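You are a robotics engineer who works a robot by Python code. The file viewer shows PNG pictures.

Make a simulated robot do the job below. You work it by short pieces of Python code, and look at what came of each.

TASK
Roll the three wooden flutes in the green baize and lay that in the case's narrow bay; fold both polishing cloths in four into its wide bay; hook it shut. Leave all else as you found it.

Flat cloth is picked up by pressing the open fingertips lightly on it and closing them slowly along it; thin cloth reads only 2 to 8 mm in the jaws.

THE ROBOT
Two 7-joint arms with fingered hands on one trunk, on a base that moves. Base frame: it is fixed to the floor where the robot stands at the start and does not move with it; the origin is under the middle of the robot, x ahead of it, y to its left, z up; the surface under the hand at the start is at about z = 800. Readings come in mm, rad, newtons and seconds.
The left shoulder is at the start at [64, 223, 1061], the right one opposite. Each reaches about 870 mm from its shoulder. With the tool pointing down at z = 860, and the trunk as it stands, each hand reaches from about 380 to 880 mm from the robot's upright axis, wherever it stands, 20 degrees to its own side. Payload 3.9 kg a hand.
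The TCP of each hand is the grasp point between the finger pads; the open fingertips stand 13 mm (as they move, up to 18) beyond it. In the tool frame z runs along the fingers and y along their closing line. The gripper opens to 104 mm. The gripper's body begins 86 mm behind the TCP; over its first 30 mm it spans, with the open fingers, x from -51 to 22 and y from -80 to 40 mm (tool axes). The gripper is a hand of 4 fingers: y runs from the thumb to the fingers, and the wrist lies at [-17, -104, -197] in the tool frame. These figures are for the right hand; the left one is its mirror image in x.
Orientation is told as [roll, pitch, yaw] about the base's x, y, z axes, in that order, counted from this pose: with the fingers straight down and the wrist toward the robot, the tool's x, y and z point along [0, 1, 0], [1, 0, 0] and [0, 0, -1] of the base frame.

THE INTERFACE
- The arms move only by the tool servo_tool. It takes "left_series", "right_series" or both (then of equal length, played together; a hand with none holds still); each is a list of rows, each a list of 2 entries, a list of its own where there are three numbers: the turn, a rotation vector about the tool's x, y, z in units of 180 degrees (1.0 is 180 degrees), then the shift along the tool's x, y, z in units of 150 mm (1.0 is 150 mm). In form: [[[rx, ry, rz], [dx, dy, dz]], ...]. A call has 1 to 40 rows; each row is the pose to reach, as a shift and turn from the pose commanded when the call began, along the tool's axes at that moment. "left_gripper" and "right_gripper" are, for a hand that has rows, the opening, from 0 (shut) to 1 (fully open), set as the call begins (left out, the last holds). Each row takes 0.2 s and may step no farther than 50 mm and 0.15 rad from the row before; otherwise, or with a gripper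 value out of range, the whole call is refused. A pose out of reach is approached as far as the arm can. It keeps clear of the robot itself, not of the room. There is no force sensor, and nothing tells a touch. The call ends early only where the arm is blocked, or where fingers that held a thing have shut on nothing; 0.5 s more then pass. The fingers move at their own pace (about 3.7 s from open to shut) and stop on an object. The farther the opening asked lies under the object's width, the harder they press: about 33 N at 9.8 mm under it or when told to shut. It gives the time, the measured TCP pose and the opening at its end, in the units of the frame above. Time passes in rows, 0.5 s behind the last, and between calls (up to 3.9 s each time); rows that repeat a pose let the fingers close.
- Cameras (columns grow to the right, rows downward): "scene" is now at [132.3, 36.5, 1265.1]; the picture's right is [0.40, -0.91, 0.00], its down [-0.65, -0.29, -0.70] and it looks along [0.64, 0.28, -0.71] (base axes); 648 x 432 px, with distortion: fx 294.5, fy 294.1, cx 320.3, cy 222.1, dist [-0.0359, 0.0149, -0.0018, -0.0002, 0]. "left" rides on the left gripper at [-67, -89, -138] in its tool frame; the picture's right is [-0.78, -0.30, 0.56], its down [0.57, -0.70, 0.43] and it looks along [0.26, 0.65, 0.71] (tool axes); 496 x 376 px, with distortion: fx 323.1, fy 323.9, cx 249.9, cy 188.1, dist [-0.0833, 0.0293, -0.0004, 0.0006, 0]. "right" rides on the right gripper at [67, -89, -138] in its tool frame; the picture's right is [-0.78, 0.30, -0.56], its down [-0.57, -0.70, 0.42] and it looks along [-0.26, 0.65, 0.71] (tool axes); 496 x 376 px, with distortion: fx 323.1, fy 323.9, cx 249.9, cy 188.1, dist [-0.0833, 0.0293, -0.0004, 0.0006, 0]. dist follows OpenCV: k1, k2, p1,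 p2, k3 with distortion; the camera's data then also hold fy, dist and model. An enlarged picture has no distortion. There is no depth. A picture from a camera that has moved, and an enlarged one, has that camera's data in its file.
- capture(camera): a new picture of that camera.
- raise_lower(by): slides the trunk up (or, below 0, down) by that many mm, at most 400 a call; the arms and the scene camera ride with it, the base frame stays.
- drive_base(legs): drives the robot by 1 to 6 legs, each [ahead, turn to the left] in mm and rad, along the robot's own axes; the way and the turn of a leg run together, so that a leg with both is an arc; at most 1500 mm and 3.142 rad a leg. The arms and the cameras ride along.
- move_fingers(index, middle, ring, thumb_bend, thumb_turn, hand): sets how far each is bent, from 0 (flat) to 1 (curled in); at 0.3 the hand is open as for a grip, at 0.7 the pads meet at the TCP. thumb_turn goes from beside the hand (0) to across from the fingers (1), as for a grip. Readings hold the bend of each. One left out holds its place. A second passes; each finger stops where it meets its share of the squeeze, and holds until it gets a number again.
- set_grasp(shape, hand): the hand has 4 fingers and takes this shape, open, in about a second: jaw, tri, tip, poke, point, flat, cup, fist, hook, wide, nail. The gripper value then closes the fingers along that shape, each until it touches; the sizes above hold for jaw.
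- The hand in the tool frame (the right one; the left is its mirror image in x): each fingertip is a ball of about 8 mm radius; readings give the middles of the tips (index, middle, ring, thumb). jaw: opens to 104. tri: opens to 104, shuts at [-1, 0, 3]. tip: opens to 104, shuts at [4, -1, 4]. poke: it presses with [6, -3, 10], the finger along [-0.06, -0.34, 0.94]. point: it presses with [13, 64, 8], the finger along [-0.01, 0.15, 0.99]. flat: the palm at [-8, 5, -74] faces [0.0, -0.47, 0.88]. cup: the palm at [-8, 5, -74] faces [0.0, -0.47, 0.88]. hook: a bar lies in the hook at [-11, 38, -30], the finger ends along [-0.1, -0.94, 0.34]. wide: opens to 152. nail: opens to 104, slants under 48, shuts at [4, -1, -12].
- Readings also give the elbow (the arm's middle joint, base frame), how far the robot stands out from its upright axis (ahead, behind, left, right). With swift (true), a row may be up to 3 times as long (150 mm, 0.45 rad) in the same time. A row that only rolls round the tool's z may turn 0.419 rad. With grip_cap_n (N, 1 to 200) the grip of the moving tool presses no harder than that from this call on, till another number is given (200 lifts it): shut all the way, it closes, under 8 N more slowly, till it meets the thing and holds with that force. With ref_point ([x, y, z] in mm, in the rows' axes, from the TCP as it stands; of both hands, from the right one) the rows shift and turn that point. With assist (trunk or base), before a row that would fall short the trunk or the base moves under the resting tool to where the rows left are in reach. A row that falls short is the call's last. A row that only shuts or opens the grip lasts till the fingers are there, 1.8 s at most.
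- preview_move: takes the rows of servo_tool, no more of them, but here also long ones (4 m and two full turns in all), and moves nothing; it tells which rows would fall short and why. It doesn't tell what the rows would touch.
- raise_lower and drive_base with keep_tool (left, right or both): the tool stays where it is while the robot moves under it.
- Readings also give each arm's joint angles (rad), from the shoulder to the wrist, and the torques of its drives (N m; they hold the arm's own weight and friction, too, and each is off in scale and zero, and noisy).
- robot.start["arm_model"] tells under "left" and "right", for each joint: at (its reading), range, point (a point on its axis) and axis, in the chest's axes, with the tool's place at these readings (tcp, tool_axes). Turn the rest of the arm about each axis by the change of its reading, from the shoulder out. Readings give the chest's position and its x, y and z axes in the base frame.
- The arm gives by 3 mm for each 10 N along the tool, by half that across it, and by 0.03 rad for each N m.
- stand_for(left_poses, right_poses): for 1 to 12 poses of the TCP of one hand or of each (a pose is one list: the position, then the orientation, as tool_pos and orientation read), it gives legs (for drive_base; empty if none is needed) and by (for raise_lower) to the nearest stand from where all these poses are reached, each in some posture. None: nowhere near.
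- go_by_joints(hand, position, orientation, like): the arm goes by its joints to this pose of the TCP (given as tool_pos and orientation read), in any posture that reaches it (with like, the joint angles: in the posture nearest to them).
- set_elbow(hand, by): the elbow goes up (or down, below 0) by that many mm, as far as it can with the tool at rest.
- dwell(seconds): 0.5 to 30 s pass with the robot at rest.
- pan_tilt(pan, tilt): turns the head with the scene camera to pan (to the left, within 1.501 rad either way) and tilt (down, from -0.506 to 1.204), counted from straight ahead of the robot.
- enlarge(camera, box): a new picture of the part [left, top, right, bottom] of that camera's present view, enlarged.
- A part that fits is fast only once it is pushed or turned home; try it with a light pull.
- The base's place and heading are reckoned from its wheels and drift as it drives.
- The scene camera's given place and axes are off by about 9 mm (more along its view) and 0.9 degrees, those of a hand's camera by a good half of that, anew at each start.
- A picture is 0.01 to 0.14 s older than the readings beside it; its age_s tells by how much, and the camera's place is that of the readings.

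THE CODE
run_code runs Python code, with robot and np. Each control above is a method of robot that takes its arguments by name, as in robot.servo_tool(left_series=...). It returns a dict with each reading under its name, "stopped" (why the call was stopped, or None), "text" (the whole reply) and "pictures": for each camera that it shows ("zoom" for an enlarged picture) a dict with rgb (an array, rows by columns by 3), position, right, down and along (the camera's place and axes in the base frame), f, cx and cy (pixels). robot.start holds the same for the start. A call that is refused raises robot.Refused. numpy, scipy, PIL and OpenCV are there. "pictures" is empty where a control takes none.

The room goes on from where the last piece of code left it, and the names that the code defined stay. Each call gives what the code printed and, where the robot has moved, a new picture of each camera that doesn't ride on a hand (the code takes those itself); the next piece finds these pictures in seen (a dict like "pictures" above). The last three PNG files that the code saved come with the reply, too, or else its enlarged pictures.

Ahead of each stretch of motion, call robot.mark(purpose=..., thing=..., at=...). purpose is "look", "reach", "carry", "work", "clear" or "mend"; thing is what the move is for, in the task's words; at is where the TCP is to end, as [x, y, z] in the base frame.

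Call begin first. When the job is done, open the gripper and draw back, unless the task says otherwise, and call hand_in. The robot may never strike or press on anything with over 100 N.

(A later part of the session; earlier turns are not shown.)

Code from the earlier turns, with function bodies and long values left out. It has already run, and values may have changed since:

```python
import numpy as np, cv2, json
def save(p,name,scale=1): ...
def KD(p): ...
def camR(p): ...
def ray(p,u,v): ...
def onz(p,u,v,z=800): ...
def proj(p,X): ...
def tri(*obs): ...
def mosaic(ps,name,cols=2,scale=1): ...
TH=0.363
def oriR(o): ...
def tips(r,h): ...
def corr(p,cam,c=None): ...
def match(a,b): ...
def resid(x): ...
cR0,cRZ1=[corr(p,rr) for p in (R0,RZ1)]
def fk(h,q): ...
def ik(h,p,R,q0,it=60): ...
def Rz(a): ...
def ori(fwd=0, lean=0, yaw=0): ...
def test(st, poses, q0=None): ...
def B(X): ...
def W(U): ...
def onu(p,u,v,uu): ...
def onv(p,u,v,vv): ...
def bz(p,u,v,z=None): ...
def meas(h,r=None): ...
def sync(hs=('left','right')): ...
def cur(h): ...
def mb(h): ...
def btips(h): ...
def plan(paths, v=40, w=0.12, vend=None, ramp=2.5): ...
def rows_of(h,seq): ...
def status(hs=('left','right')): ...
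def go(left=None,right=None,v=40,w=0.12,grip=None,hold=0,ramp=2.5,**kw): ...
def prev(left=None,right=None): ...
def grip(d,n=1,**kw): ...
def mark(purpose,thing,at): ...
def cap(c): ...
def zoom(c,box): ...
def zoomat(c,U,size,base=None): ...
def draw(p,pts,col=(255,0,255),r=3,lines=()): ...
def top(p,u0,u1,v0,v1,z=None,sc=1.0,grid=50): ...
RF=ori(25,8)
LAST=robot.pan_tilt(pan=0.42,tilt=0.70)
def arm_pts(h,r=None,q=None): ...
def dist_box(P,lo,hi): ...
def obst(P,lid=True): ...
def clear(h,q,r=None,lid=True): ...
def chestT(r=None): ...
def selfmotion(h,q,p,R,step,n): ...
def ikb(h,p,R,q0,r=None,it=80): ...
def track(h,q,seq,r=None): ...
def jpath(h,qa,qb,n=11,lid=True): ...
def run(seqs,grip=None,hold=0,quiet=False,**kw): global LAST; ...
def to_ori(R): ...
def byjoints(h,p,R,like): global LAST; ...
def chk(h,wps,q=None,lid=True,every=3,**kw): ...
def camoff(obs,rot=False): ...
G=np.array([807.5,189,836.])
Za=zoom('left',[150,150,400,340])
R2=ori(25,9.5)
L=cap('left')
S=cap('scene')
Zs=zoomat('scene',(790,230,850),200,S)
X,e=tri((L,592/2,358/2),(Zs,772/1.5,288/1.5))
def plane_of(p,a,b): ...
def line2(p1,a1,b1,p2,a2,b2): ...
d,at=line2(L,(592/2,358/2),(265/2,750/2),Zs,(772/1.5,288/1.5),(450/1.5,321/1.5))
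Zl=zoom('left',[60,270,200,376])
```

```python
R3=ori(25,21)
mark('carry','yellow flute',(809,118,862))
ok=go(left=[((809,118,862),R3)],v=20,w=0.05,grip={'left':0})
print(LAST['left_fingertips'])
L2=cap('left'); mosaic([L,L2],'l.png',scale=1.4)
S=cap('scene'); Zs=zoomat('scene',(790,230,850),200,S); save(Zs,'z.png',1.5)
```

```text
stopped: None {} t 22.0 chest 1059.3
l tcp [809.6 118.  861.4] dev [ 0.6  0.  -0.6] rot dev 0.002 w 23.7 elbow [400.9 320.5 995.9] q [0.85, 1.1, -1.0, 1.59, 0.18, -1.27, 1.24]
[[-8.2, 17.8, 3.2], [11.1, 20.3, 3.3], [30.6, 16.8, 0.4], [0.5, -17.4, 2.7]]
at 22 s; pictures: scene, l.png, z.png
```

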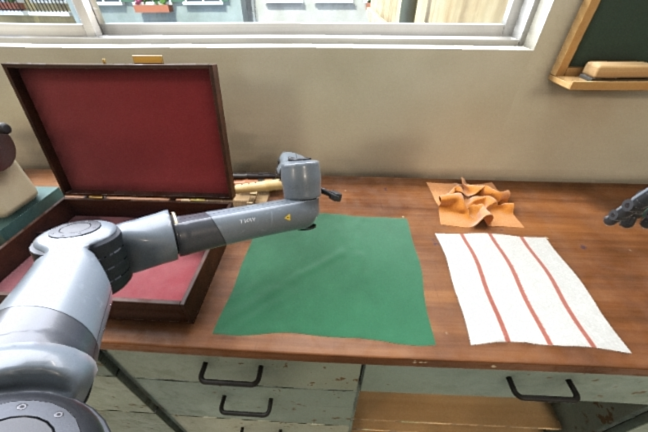

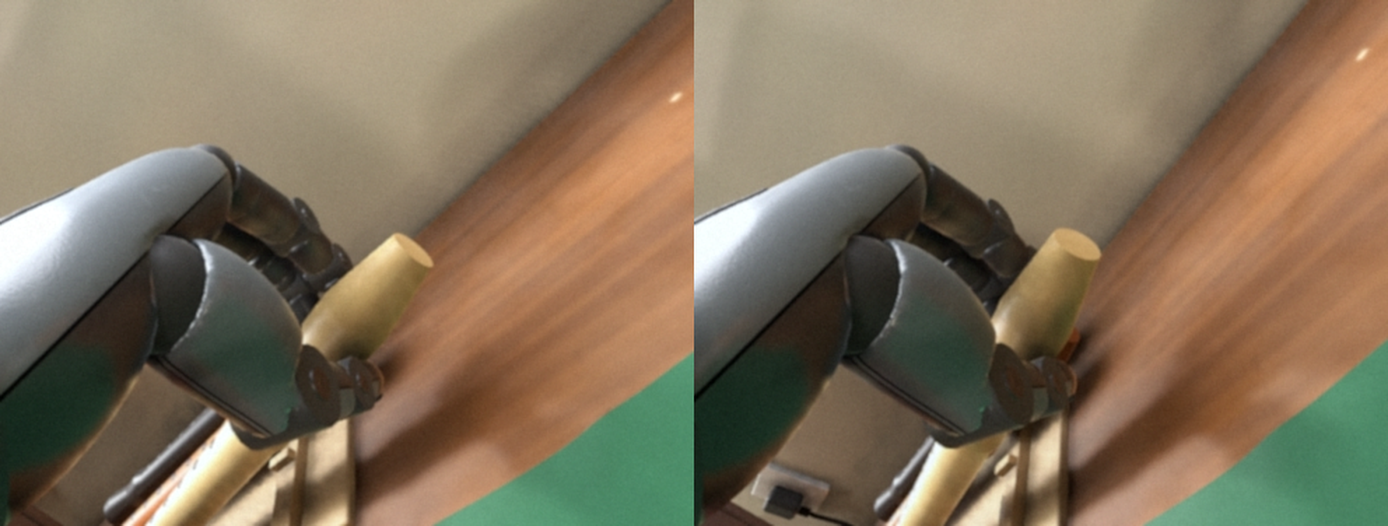

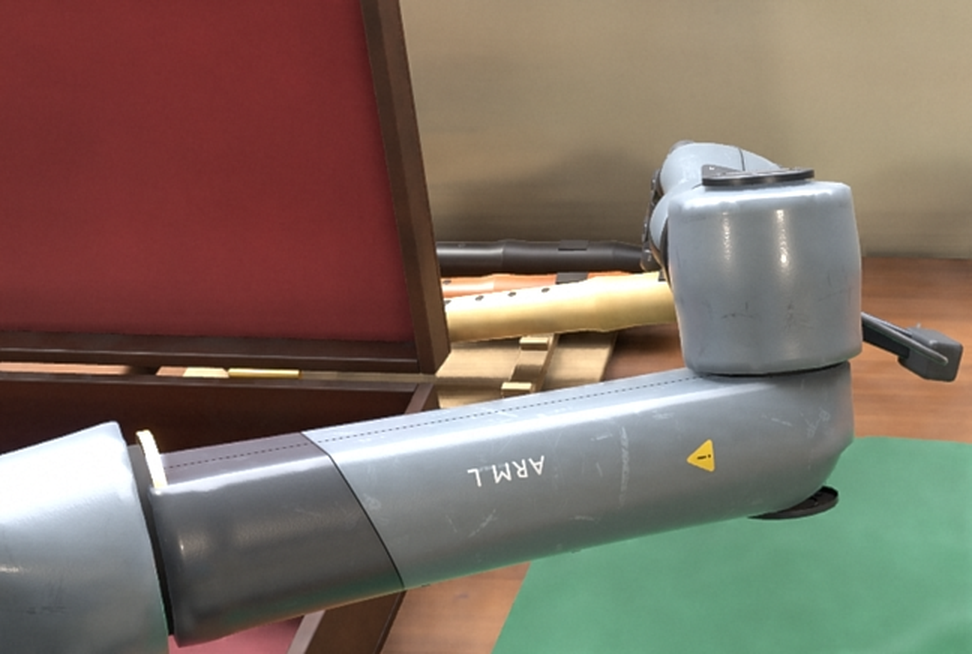

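```python
print('black foot',bz(L2,(803-694)/1.4,505/1.4,826),onu(L2,(803-694)/1.4,505/1.4,897))
mark('carry','yellow flute',(809,58,831))
R4=ori(20,8)
ok=go(left=[((809.5,100,840),ori(24,14)),((809.5,58,831),R4)],v=[16,16],w=0.06)
print(LAST['left_fingertips'])
L2=cap('left'); save(L2,'l.png',2)
S=cap('scene'); Zs=zoomat('scene',(790,150,850),200,S); save(Zs,'z.png',1.5)
```

```text
black foot [2172.8 3618.5  826. ] [897.  523.4 902.4]
stopped: None {} t 23.9 chest 1060.8
l tcp [809.9  57.3 830.8] dev [ 0.4 -0.7 -0.2] rot dev 0.003 w 9.0 elbow [406.7 301.2 982.1] q [0.85, 1.02, -0.97, 1.54, 0.29, -1.13, 1.28]
[[-8.2, 7.8, 2.3], [11.4, 8.6, 1.9], [30.8, 13.9, -1.6], [1.2, 1.2, -3.0]]
at 24 s; pictures: scene, l.png, z.png
```

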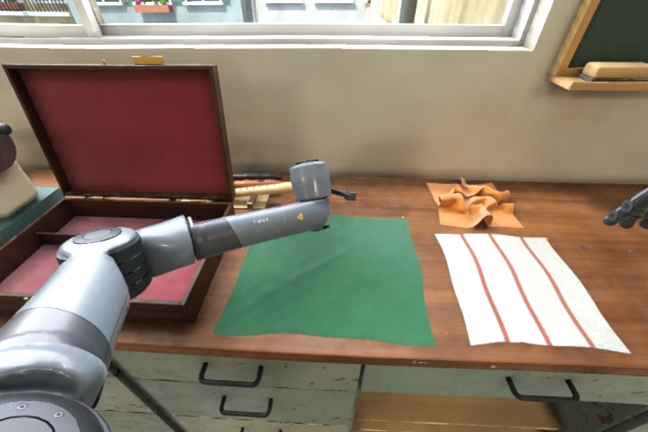

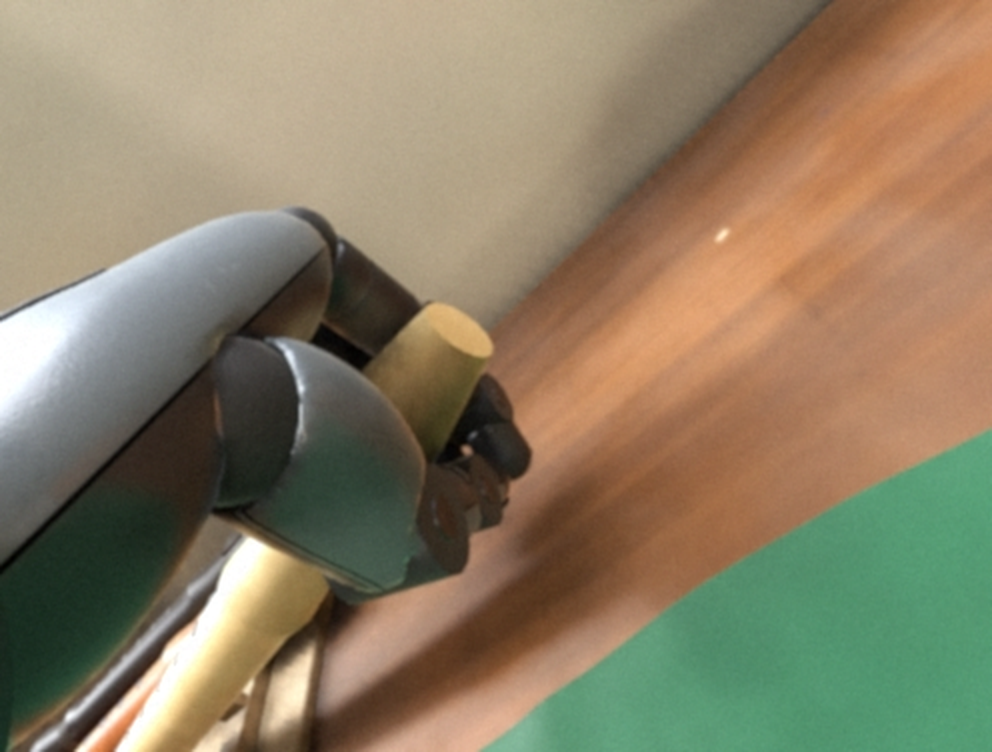

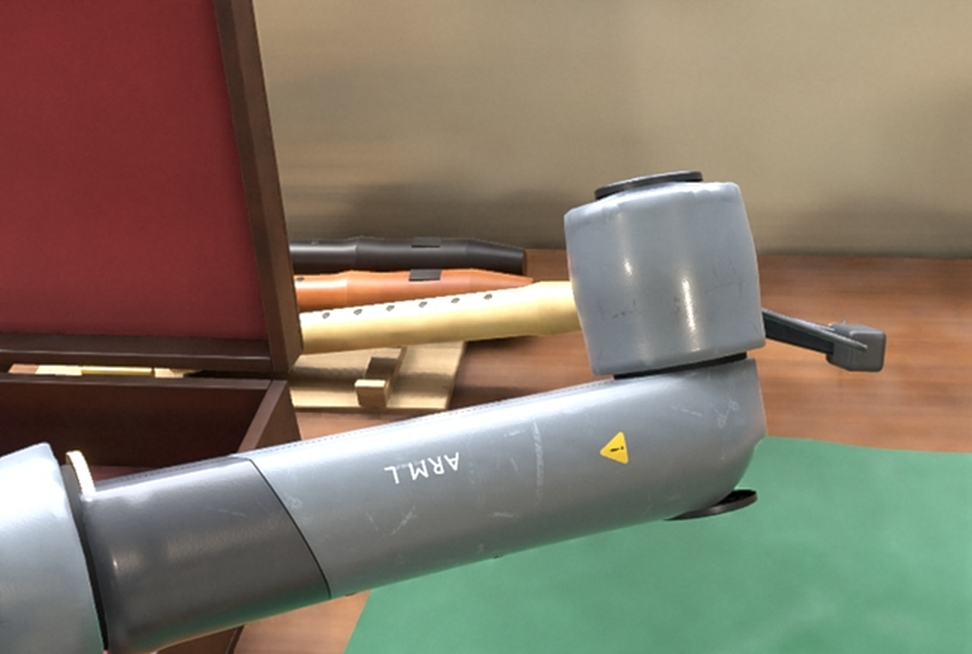

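```python
print('bulge',onu(Zs,545/1.5,307/1.5,808),'rack corner',bz(Zs,447/1.5,408/1.5,798))
R5=ori(10,3)
mark('carry','yellow flute',(811,55,821))
ok=go(left=[((811,55,821),R5)],v=10,w=0.06)
grip({'left':42},6)
print(LAST['left_fingertips'])
L2=cap('left'); save(L2,'l.png',2)
S=cap('scene'); Zs=zoomat('scene',(790,150,850),200,S); save(Zs,'z.png',1.5)
```

```text
bulge [808.  123.  852.2] rack corner [785.9 179.3 798. ]
stopped: None {} t 25.4 chest 1059.6
l tcp [811.   55.7 820.3] dev [ 0.   0.7 -0.7] rot dev 0.006 w 4.8 elbow [412.7 295.7 992. ] q [0.9, 1.01, -0.96, 1.47, 0.55, -1.1, 1.16]
stopped: None {} t 27.9 chest 1059.6
l tcp [811.2  54.7 823.9] dev [ 0.2 -0.3  2.9] rot dev 0.003 w 42.6 elbow [413.7 295.2 992.9] q [0.91, 1.01, -0.95, 1.47, 0.56, -1.1, 1.15]
[[-9.5, 28.4, 3.9], [11.0, 27.3, 3.8], [31.5, 29.1, -0.1], [-0.2, -29.6, 3.9]]
at 28 s; pictures: scene, l.png, z.png
```

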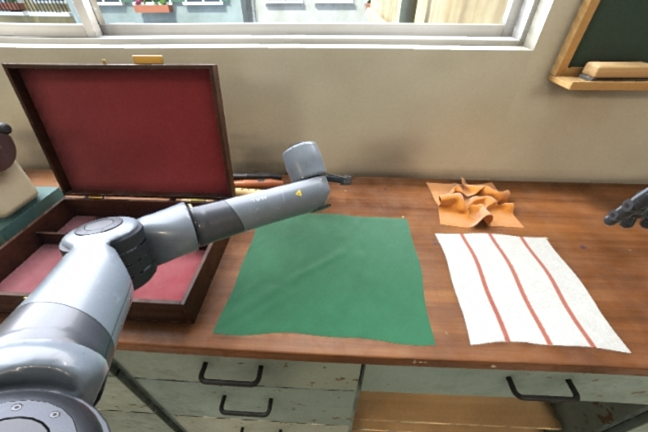

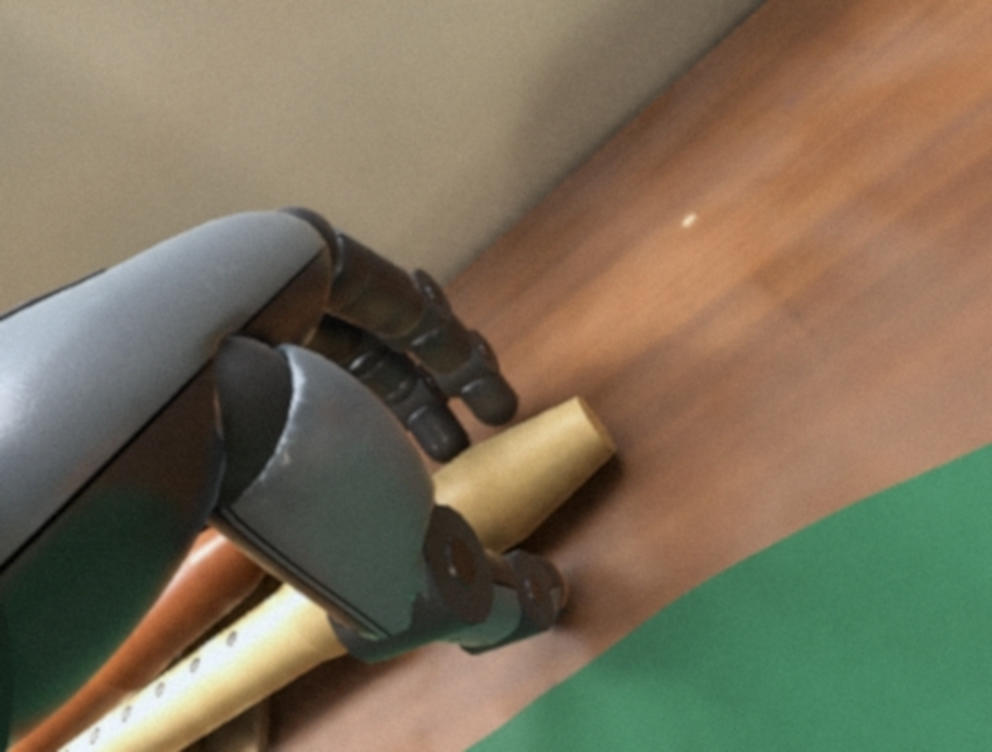

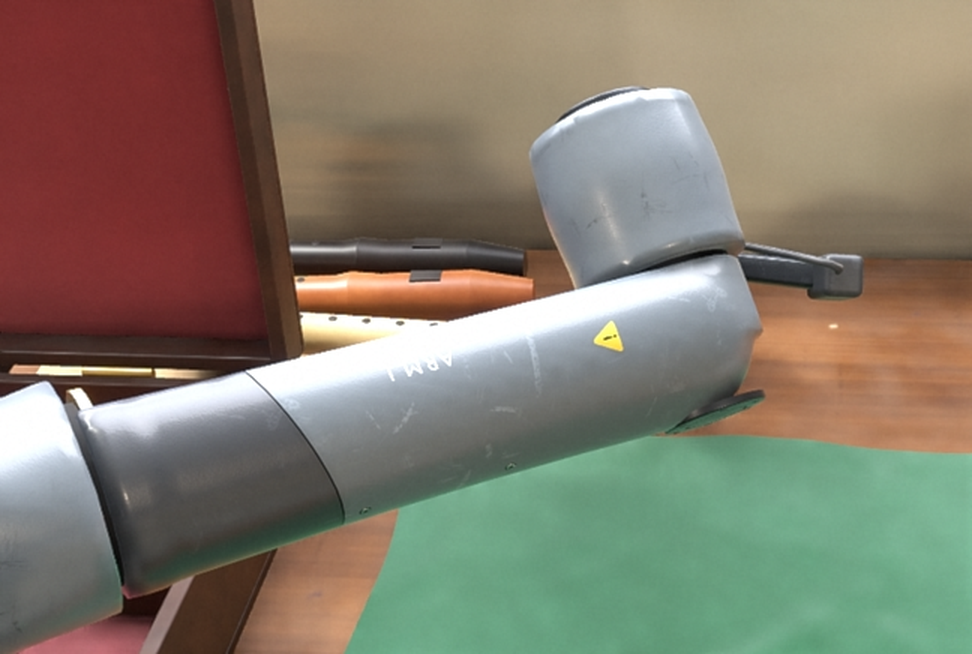

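```python
PICS=[]
def cap(c):
    p=robot.capture(camera=c)['pictures'][c]; q=corr(p,c); q['raw']=p; q['cam']=c; PICS.append(q); return q
def zoom(c,box):
    p=robot.enlarge(camera=c,box=[int(round(b)) for b in box])['pictures']['zoom']; q=corr(p,c); q['raw']=p; q['cam']=c; PICS.append(q); return q
X,e=tri((L,966/2,139/2),(L2,689/2,220/2)); print('speck L',B(X),e)
X,e=tri((L,966/2,139/2),(L2,689/2,220/2),(Zs,833/1.5,326/1.5),(cR0,326/2,36/2)); print('speck all',B(X),e)
print('speck scene',bz(Zs,833/1.5,326/1.5),'R0',bz(cR0,163,18),'L2',[bz(L2,689/2,220/2,z) for z in (797,801,805)])
for z in (813,817,821): print(z,'beak',bz(L2,598/2,425/2,z),'body',bz(L2,235/2,670/2,z+6))
Za=zoom('left',[220,170,344,264]); Zb=zoom('left',[20,260,173,376]); mosaic([Za,Zb],'m.png',scale=1.3)
```

```text
speck L [882.1 -31.3 800.7] [1.6, 1.6]
speck all [892.9 -35.5 791. ] [4.0, 2.8, 2.9, 2.1]
speck scene [880.2 -37.  797. ] R0 [880.6 -35.7 797. ] L2 [array([884.5, -32.1, 797. ]), array([879.2, -31.7, 801. ]), array([873.8, -31.3, 805. ])]
813 beak [817.6  22.1 813. ] body [818.3 175.8 819. ]
817 beak [813.7  20.7 817. ] body [814.2 169.1 823. ]
821 beak [809.9  19.4 821. ] body [810.2 162.5 827. ]
at 28 s; pictures: m.png
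```

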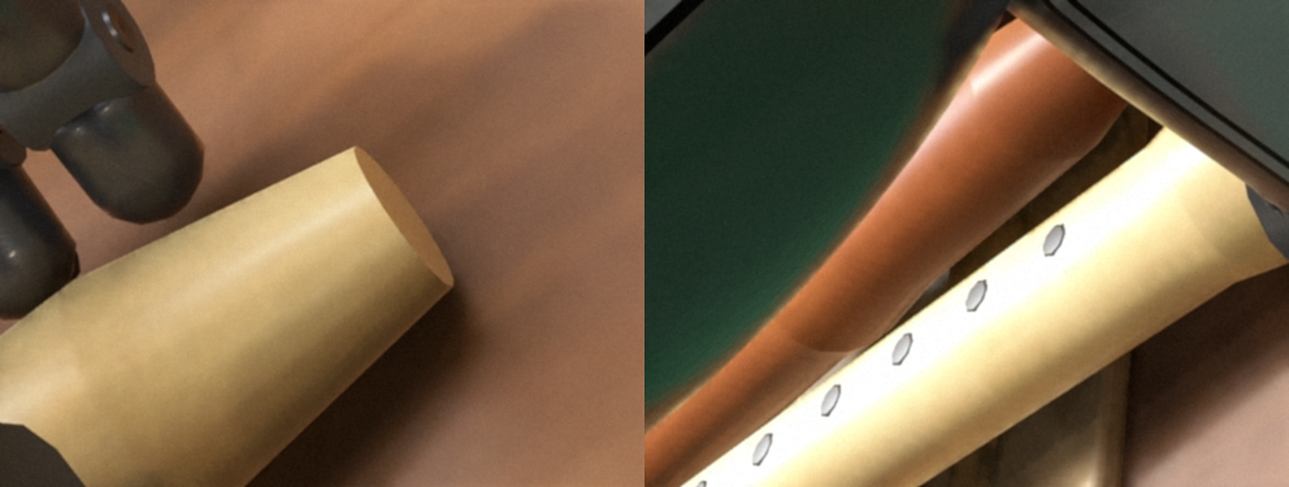

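```python
RG=ori(15,4); G=np.array([811.5,167,826.5])
mark('reach','yellow flute',G)
ok=go(left=[((809,62,856),RG),((803,160,860),RG),((807.5,166,843),RG),(G,RG)],v=[25,35,20,12],grip={'left':37})
Za=zoom('left',[150,150,400,340]); save(Za,'l.png',1.5)
print(LAST['left_fingertips'])
```

```text
stopped: None {} t 30.2 chest 1059.9
l tcp [811.1 165.2 829.2] dev [-0.4 -1.8  2.7] rot dev 0.008 w 34.9 elbow [ 370.5  367.1 1010.9] q [0.7, 1.27, -0.87, 1.6, 0.52, -0.91, 1.17]
[[-8.3, 26.0, 3.6], [11.1, 26.0, 3.6], [32.4, 24.1, -0.2], [-0.3, -26.9, 3.4]]
at 30 s; pictures: scene, l.png
```

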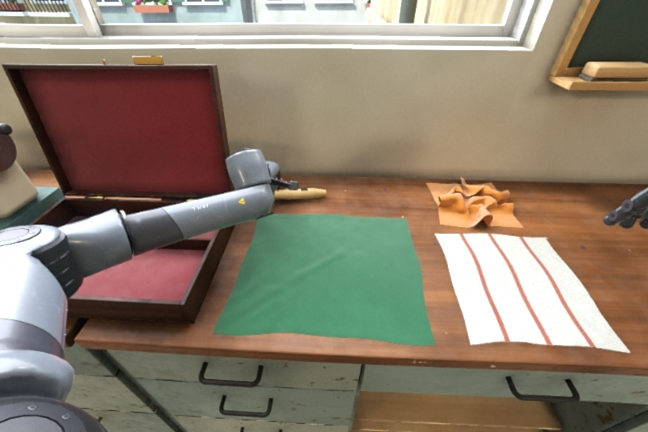

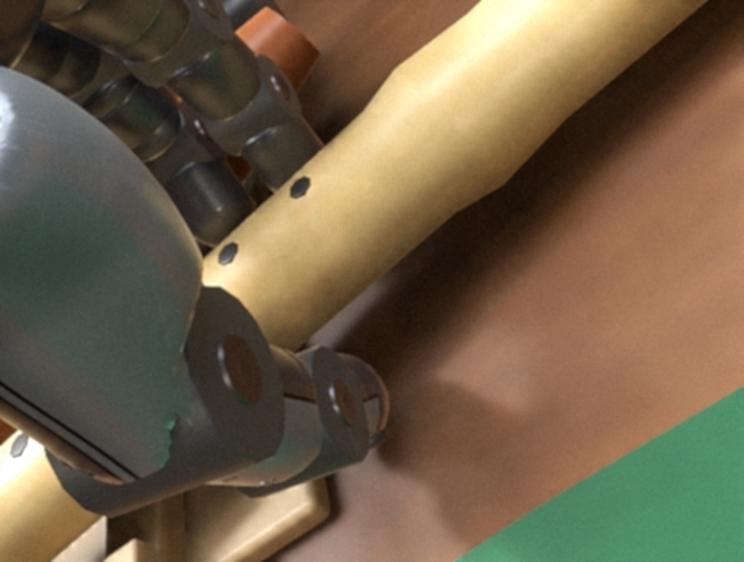

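```python
G=np.array([811,165.5,828.5])
run({'left':[(G,RG)]*4},{'left':8})
print(LAST['left_fingertips'])
mark('carry','yellow flute',(806,60,865))
ok=go(left=[((810,162,852),RG),((806,60,865),RG)],v=[14,30])
print(LAST['left_fingertips'])
L2=cap('left'); save(L2,'l.png',1.5)
S=cap('scene'); Zs=zoomat('scene',(790,80,850),200,S); save(Zs,'z.png',1.5)
```

```text
stopped: None {} t 31.5 chest 1060.2
l tcp [811.2 165.3 827.9] dev [ 0.2 -0.2 -0.6] rot dev 0.004 w 19.3 elbow [ 370.5  367.1 1010.9] q [0.71, 1.27, -0.87, 1.6, 0.53, -0.91, 1.17]
[[-8.0, 18.2, 3.3], [10.9, 16.1, 3.3], [31.1, 14.9, 0.3], [0.1, -14.8, 2.6]]
stopped: None {} t 33.4 chest 1060.0
l tcp [806.   59.3 864.5] dev [-0.  -0.7 -0.5] rot dev 0.004 w 6.0 elbow [ 408.2  311.3 1004. ] q [0.9, 1.08, -0.92, 1.58, 0.5, -1.14, 1.19]
[[-6.9, 7.1, 3.3], [11.1, 10.1, 1.9], [29.6, 11.6, -0.7], [0.4, -8.8, 0.6]]
at 33 s; pictures: scene, l.png, z.png
```

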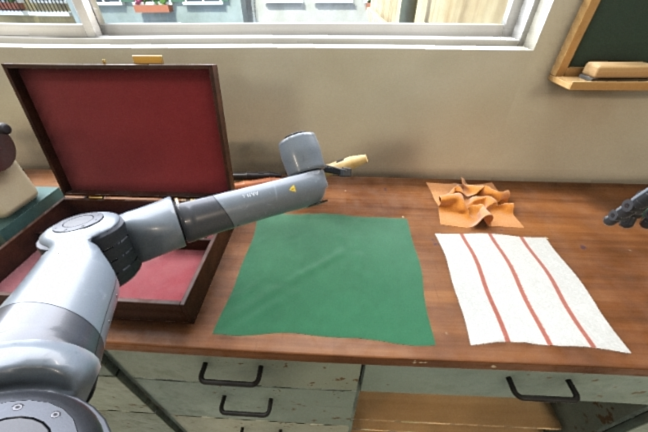

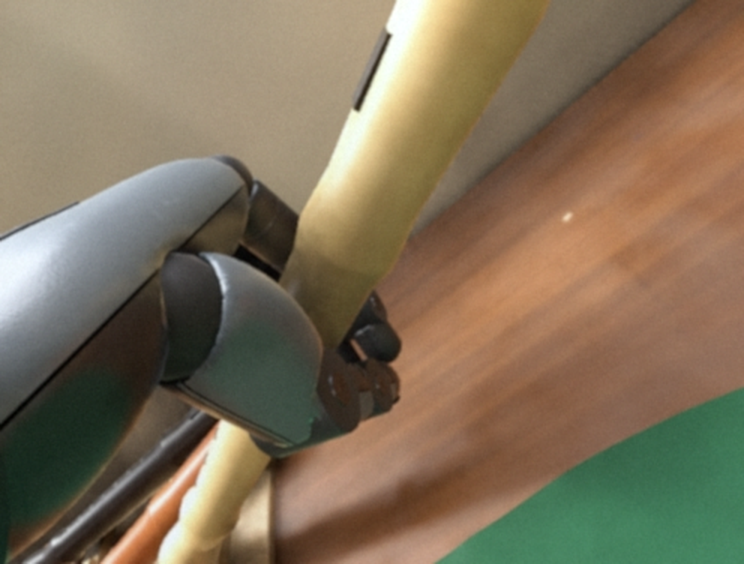

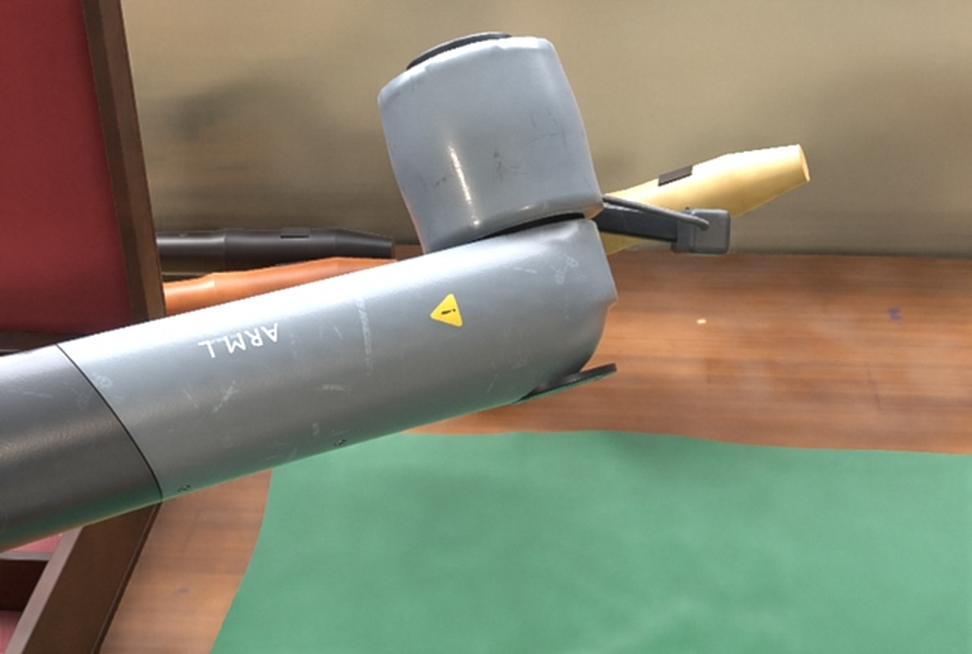

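```python
Zb=zoom('left',[0,250,200,376]); save(Zb,'l.png',2)
print('beak',onu(Zs,803/1.5,163/1.5,800), 'win',onu(Zs,675/1.5,192/1.5,800))
print(B(tri((Zs,676/1.5,176/1.5),(L2,372/1.5,70/1.5))[0]))
```

```text
beak [800.  -78.3 944.8] win [800.  -16.1 927.4]
[788.4 -13.5 941.7]
at 33 s; pictures: l.png
```

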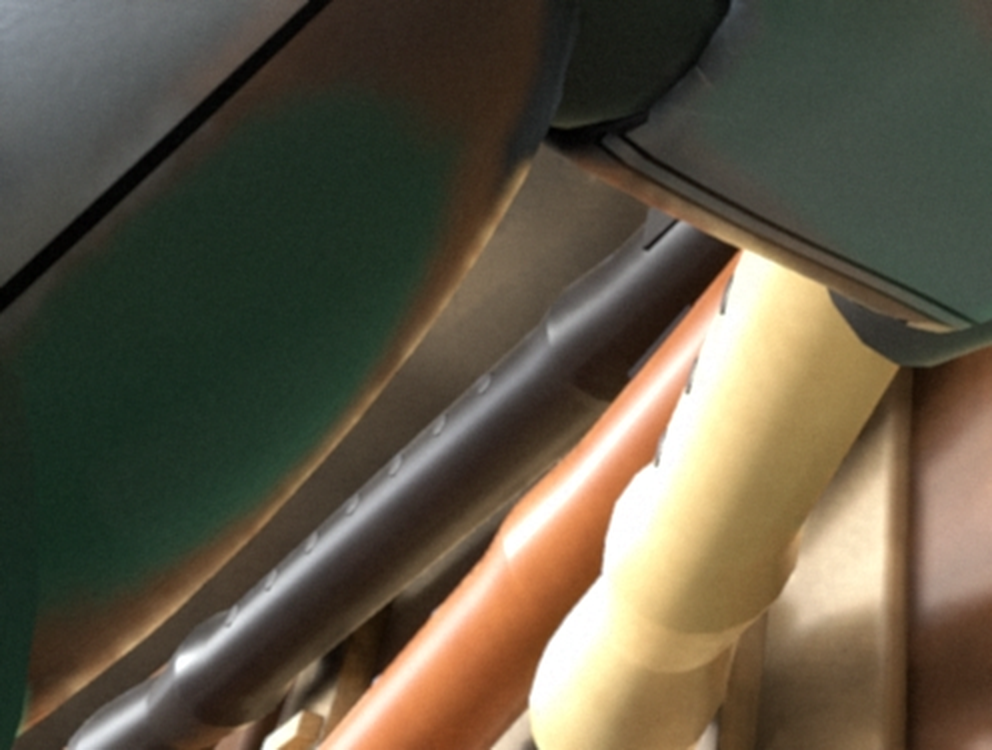

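```python
print('foot',[bz(Zb,630/2,700/2,z) for z in (850,860,870)])
RP=ori(6,8)
mark('carry','yellow flute',(660,-8,840))
ok=go(left=[((785,5,880),ori(13,10)),((675,-8,868),RP),((660,-8,840),RP)],v=[30,35,20])
print(LAST['left_fingertips'])
L2=cap('left'); save(L2,'l.png',1.5)
S=cap('scene'); Zs=zoomat('scene',(650,0,850),260,S); save(Zs,'z.png',1.5)
```

```text
foot [array([791.4, 181.7, 850. ]), array([782.2, 164.8, 860. ]), array([773. , 147.8, 870. ])]
stopped: None {} t 35.7 chest 1060.5
l tcp [659.6  -8.4 840.3] dev [-0.4 -0.4  0.3] rot dev 0.004 w 4.8 elbow [405.9 302.8 984.1] q [0.85, 1.02, -0.94, 1.97, 0.51, -1.59, 1.35]
[[-8.1, 8.4, 3.5], [10.9, 10.1, 4.2], [29.6, 11.6, -0.7], [-0.5, -12.1, 2.9]]
at 36 s; pictures: scene, l.png, z.png
```

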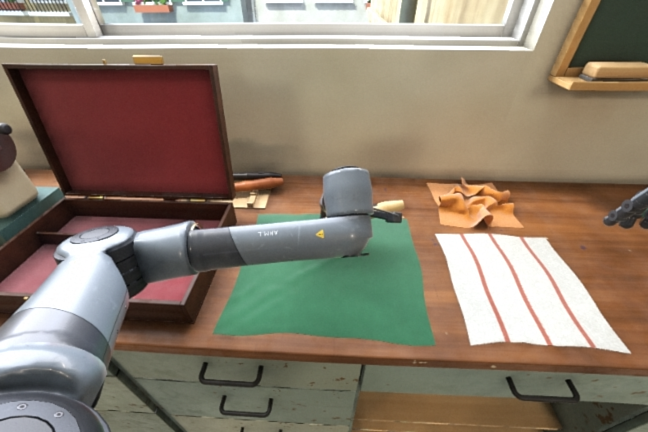

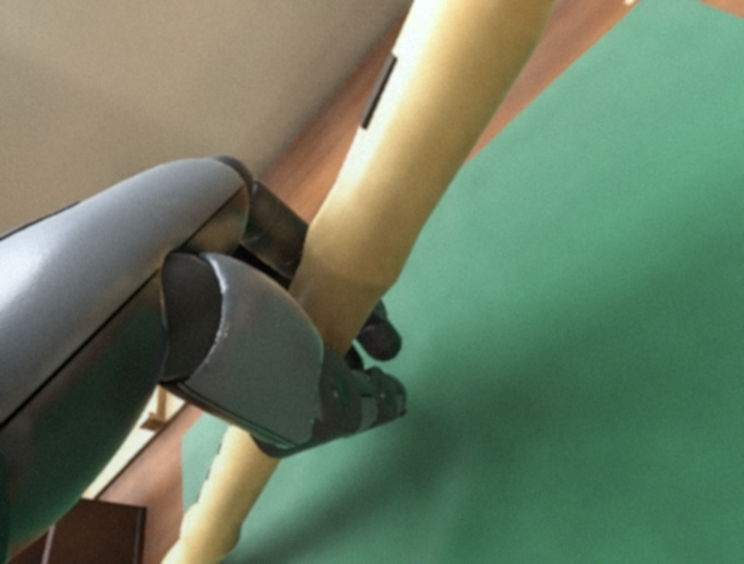

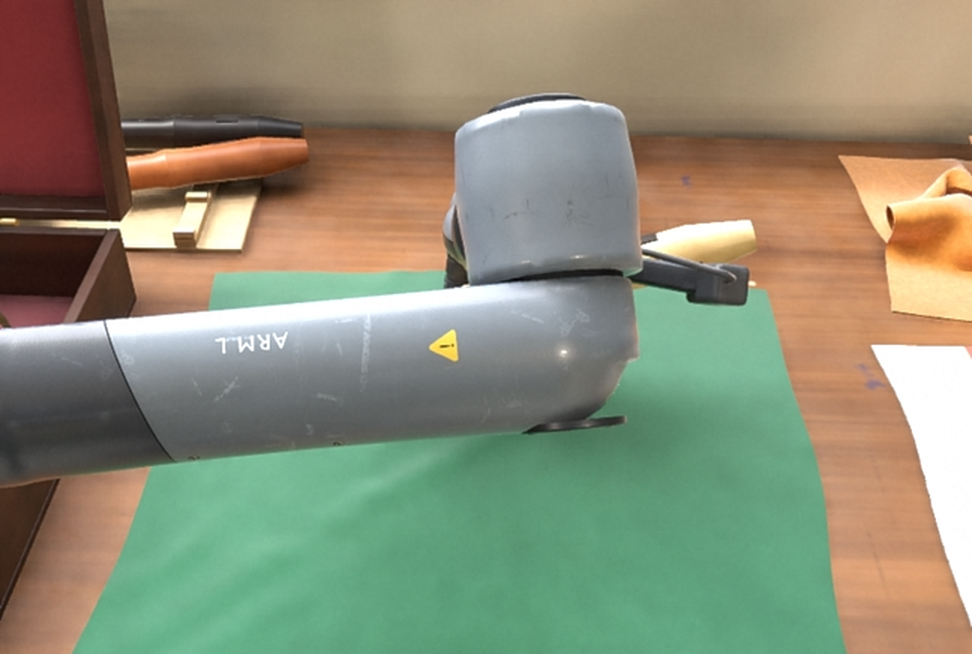

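```python
o,n=plane_of(L2,(483/1.5,0),(200/1.5,555/1.5)); o2,d2=ray(Zs,753/1.5,237/1.5); Xb=o2+d2*((o-o2)@n)/(d2@n); print('beak',B(Xb))
def sphere_pos(p,a,b,D):
    o,d1=ray(p,*a); _,d2=ray(p,*b); ang=np.arccos(d1@d2); d=(d1+d2)/np.linalg.norm(d1+d2); return B(o+d*D/2/np.sin(ang/2))
print('bulge',sphere_pos(L2,(305/1.5,235/1.5),(402/1.5,281/1.5),31),'footbulge',sphere_pos(L2,(187/1.5,508/1.5),(240/1.5,541/1.5),28))
```

```text
beak [ 649.8 -144.9  921.1]
bulge [663.  -42.3 876.1] footbulge [652.  101.9 832.6]
at 36 s; pictures: none, as the robot has not moved
```

```python
RP=ori(4,8)
mark('carry','yellow flute',(659,-5,822))
go(left=[((659,-5,822),RP)],v=10)
grip({'left':36},6)
L2=cap('left'); save(L2,'l.png',1.5)
mark('clear','yellow flute',(700,40,910))
go(left=[((657,-5,860),RP),((700,40,910),ori(12,8))],v=[20,35])
L3=cap('left'); save(L3,'l3.png',2)
S=cap('scene'); Zs=zoomat('scene',(750,100,850),240,S); save(Zs,'z.png',1.5)
```

```text
stopped: None {} t 36.8 chest 1060.1
l tcp [658.9  -5.1 821.5] dev [-0.1 -0.1 -0.5] rot dev 0.004 w 4.6 elbow [404.8 305.4 982.1] q [0.84, 1.02, -0.96, 1.96, 0.53, -1.56, 1.35]
stopped: None {} t 39.2 chest 1060.1
l tcp [659.   -5.4 821.7] dev [ 0.  -0.4 -0.3] rot dev 0.005 w 34.9 elbow [404.8 305.4 982.1] q [0.84, 1.02, -0.96, 1.95, 0.53, -1.56, 1.35]
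stopped: None {} t 40.9 chest 1060.6
l tcp [699.9  40.1 909.7] dev [-0.1  0.1 -0.3] rot dev 0.005 w 34.9 elbow [ 396.9  334.9 1020. ] q [0.87, 1.18, -0.84, 1.99, 0.56, -1.51, 1.26]
at 41 s; pictures: scene, l.png, l3.png, z.png
```

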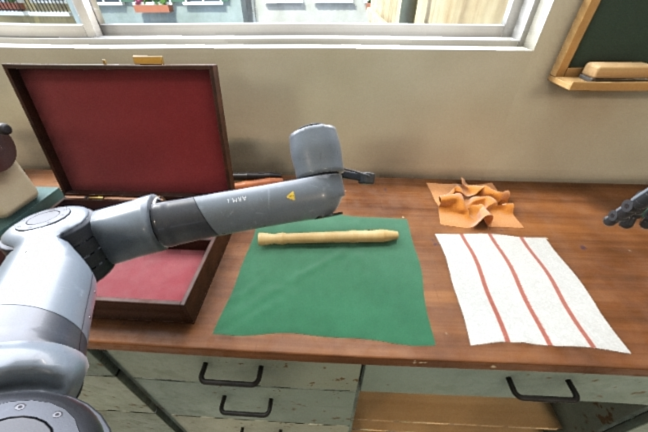

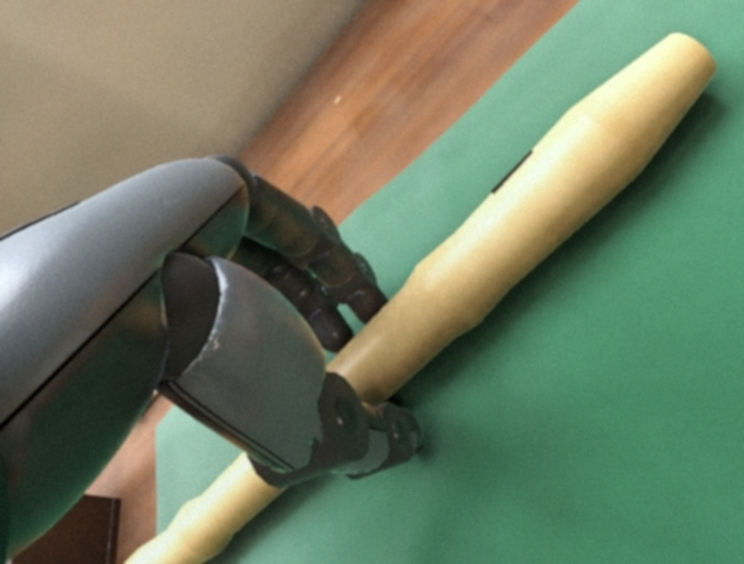

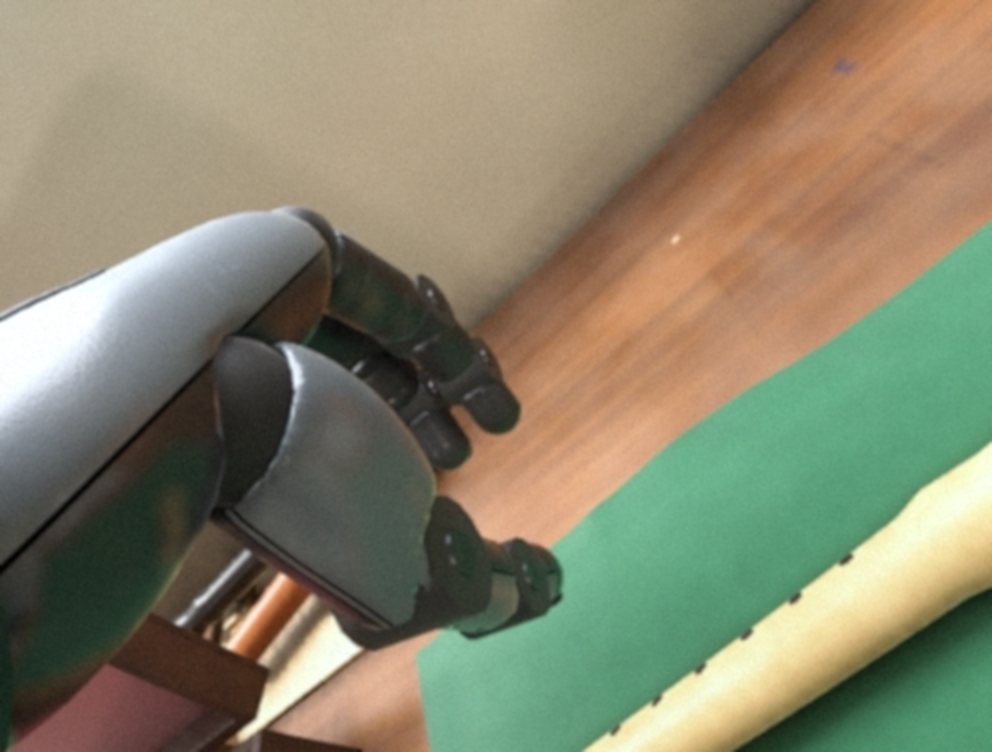

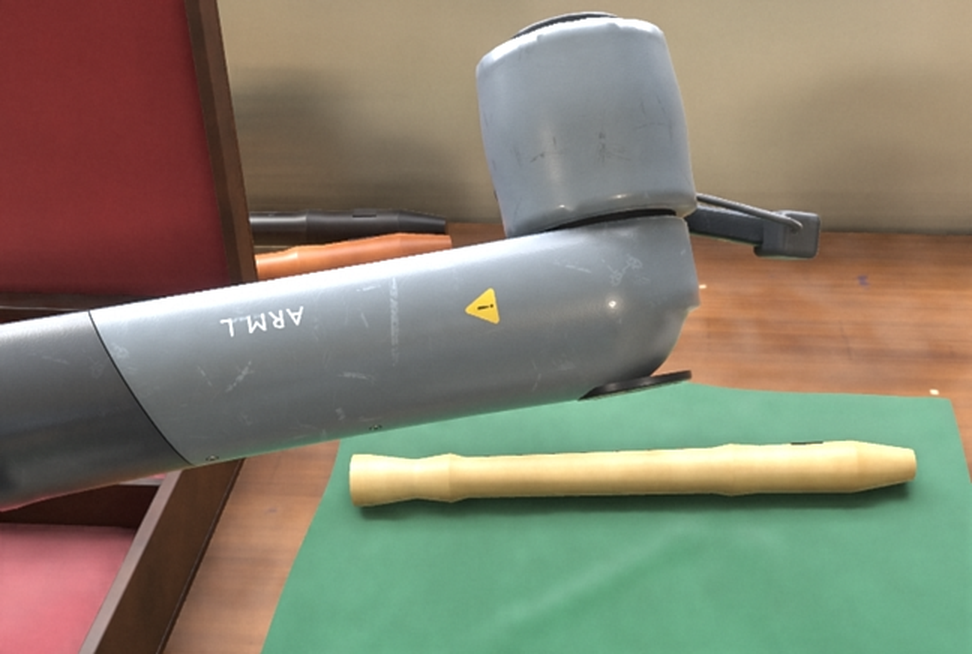

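```python
print('yellow foot',bz(Zs,352/1.5,480/1.5,815),'beak',bz(Zs,915/1.5,464/1.5,815))
Zp=[p for p in PICS if p['cam']=='scene' and p['f']>400][-2]
for z in (825,831): print(z,'orange beak',bz(Zp,307/1.5,150/1.5,z),'at lid',bz(Zp,132/1.5,174/1.5,z),'black',bz(Zp,302/1.5,130/1.5,z),bz(Zp,128/1.5,134/1.5,z))
print('rack',bz(Zp,244/1.5,249/1.5,798))
save(draw(Zp,[]) ['rgb'][40:200,40:280],'z.png',4)
Zb=zoom('left',[70,250,200,376]); save(Zb,'l.png',2)
```

```text
yellow foot [646.3 166.6 815. ] beak [ 675.1 -155.9  815. ]
825 orange beak [880.5 143.8 825. ] at lid [840.8 270.8 825. ] black [910.1 152.3 825. ] [897.8 289.8 825. ]
831 orange beak [870.9 141.9 831. ] at lid [831.7 267.2 831. ] black [900.1 150.2 831. ] [888.  285.9 831. ]
rack [786.9 178.4 798. ]
at 41 s; pictures: z.png, l.png
```

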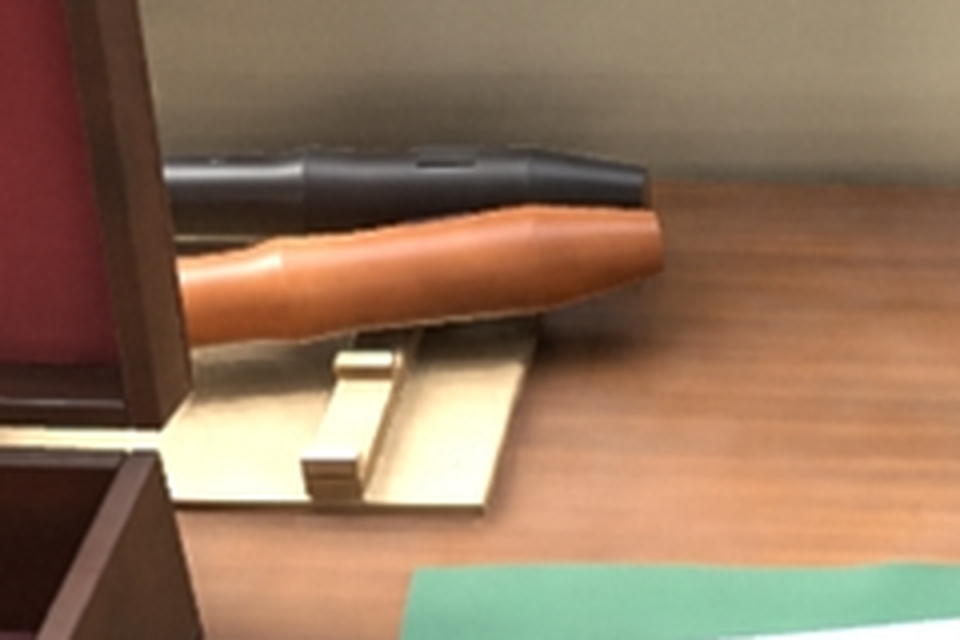

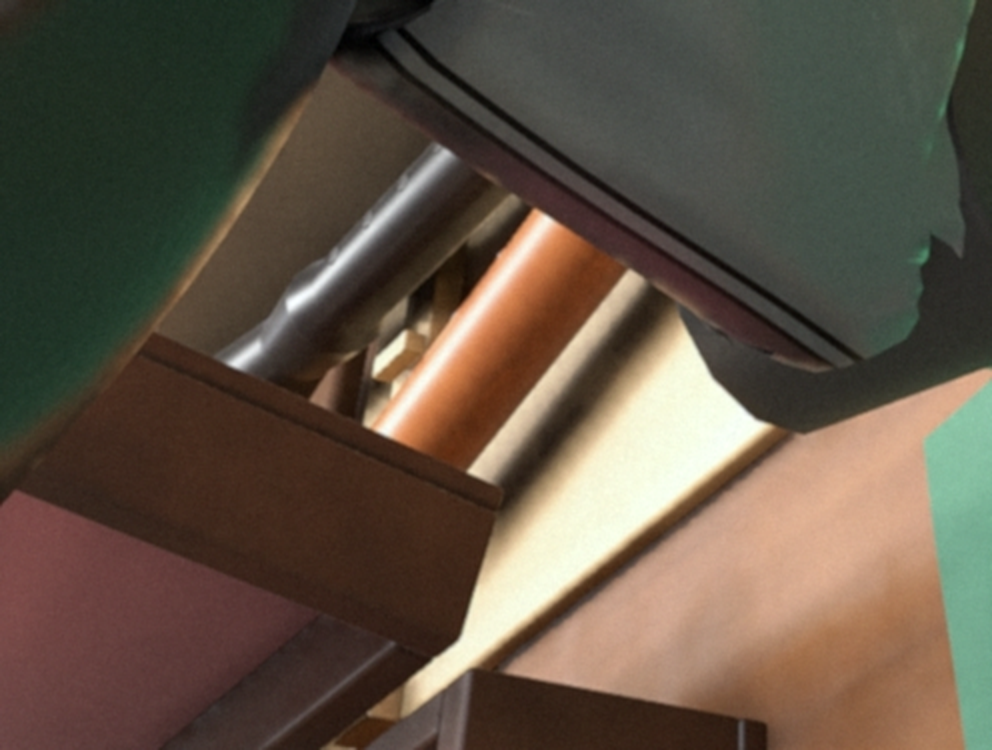

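```python
RO=ori(30,0,16); G=np.array([873,166,833.])
q=chk('left',[((800,120,895),ori(24,3,10)),(G-50*RO[:,2],RO),(G,RO)])
mark('reach','orange flute',G-55*RO[:,2])
go(left=[((790,110,900),ori(24,3,10)),(G-55*RO[:,2],RO)],v=[40,30],grip={'left':38})
L=cap('left'); save(draw(L,[(880,144,825),(872,166,829),(841,271,825)]),'l.png',2)
S=cap('scene'); Zs=zoomat('scene',(850,150,850),130,S); save(Zs,'z.png',1.5)
```

```text
0 [712.   49.6 909.7] [0.86, 1.19, -0.84, 1.97, 0.53, -1.47, 1.27] mg 0.54 el [ 394.7  338.9 1020.2] {'case': 123, 'bench': 178, 'wall': 308, 'lid': 209}
3 [795.3 116.2 896.1] [0.78, 1.21, -0.85, 1.73, 0.33, -1.23, 1.39] mg 0.78 el [ 385.5  348.5 1010.5] {'case': 98, 'bench': 135, 'wall': 246, 'lid': 122}
6 [867.7 165.4 847.4] [0.77, 1.08, -0.91, 1.36, 0.1, -0.99, 1.54] mg 1.02 el [393.5 324.3 981.8] {'case': 46, 'bench': 61, 'wall': 185, 'lid': 57}
7 [873. 166. 833.] [0.77, 1.05, -0.93, 1.31, 0.08, -0.96, 1.56] mg 1.05 el [395.  318.1 975.7] {'case': 37, 'bench': 46, 'wall': 179, 'lid': 56}
stopped: None {} t 43.0 chest 1060.0
l tcp [846.4 158.3 880.4] dev [-0.2 -0.1 -0.2] rot dev 0.003 w 36.4 elbow [388.  339.5 995. ] q [0.77, 1.15, -0.88, 1.51, 0.15, -1.09, 1.52]
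at 43 s; pictures: scene, l.png, z.png
```

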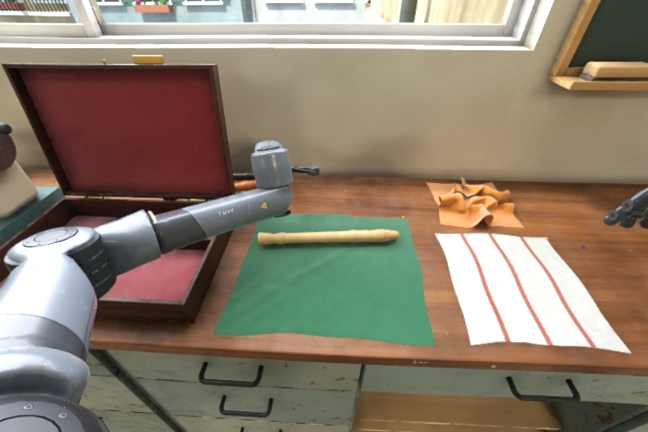

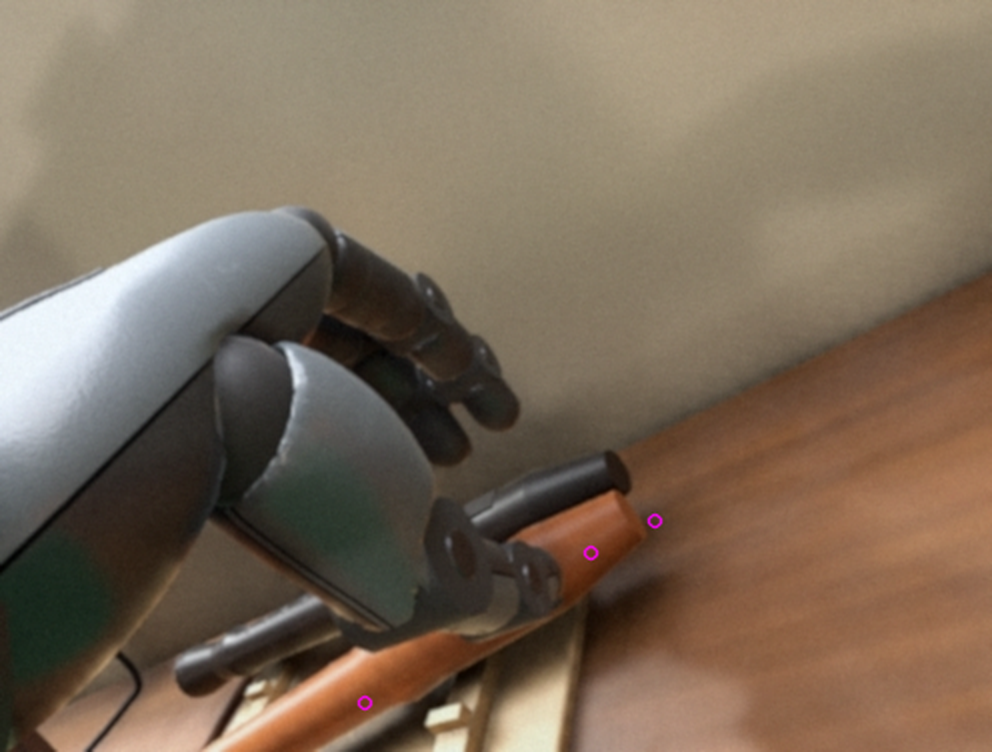

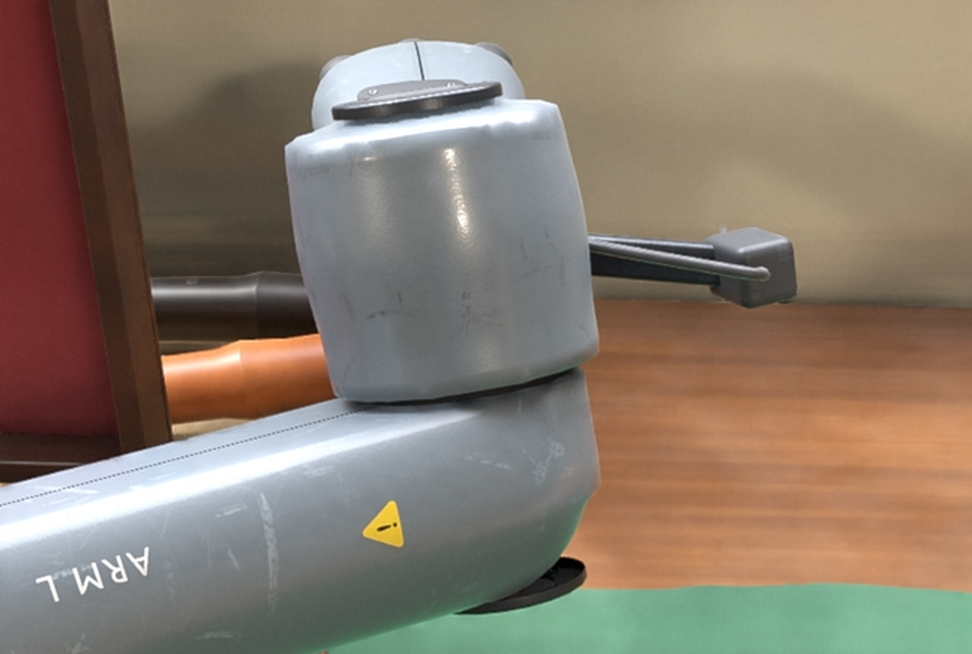

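```python
Za=zoom('left',[240,205,364,299]); save(Za,'l.png',2)
Xo,e=tri((L,630/2,514/2),(Zp,307/1.5,150/1.5)); print(B(Xo),e)
Xk,e=tri((L,619/2,471/2),(Zp,302/1.5,130/1.5)); print(B(Xk),e)
for z in (826,830,834): print(z,bz(L,630/2,514/2,z),bz(L,365/2,680/2,z),'black',bz(L,619/2,471/2,z),bz(L,185/2,678/2,z))
```

```text
[867.5 141.8 836.6] [3.1, 3.1]
[890.7 148.4 838.5] [1.6, 1.6]
826 [885.9 153.1 826. ] [850.5 274.6 826. ] black [912.3 160.3 826. ] [896.1 488.  826. ]
830 [880.8 150.  830. ] [846.4 267.6 830. ] black [906.3 156.9 830. ] [890.6 474.2 830. ]
834 [875.6 146.8 834. ] [842.4 260.5 834. ] black [900.3 153.5 834. ] [885.1 460.3 834. ]
at 43 s; pictures: l.png
```

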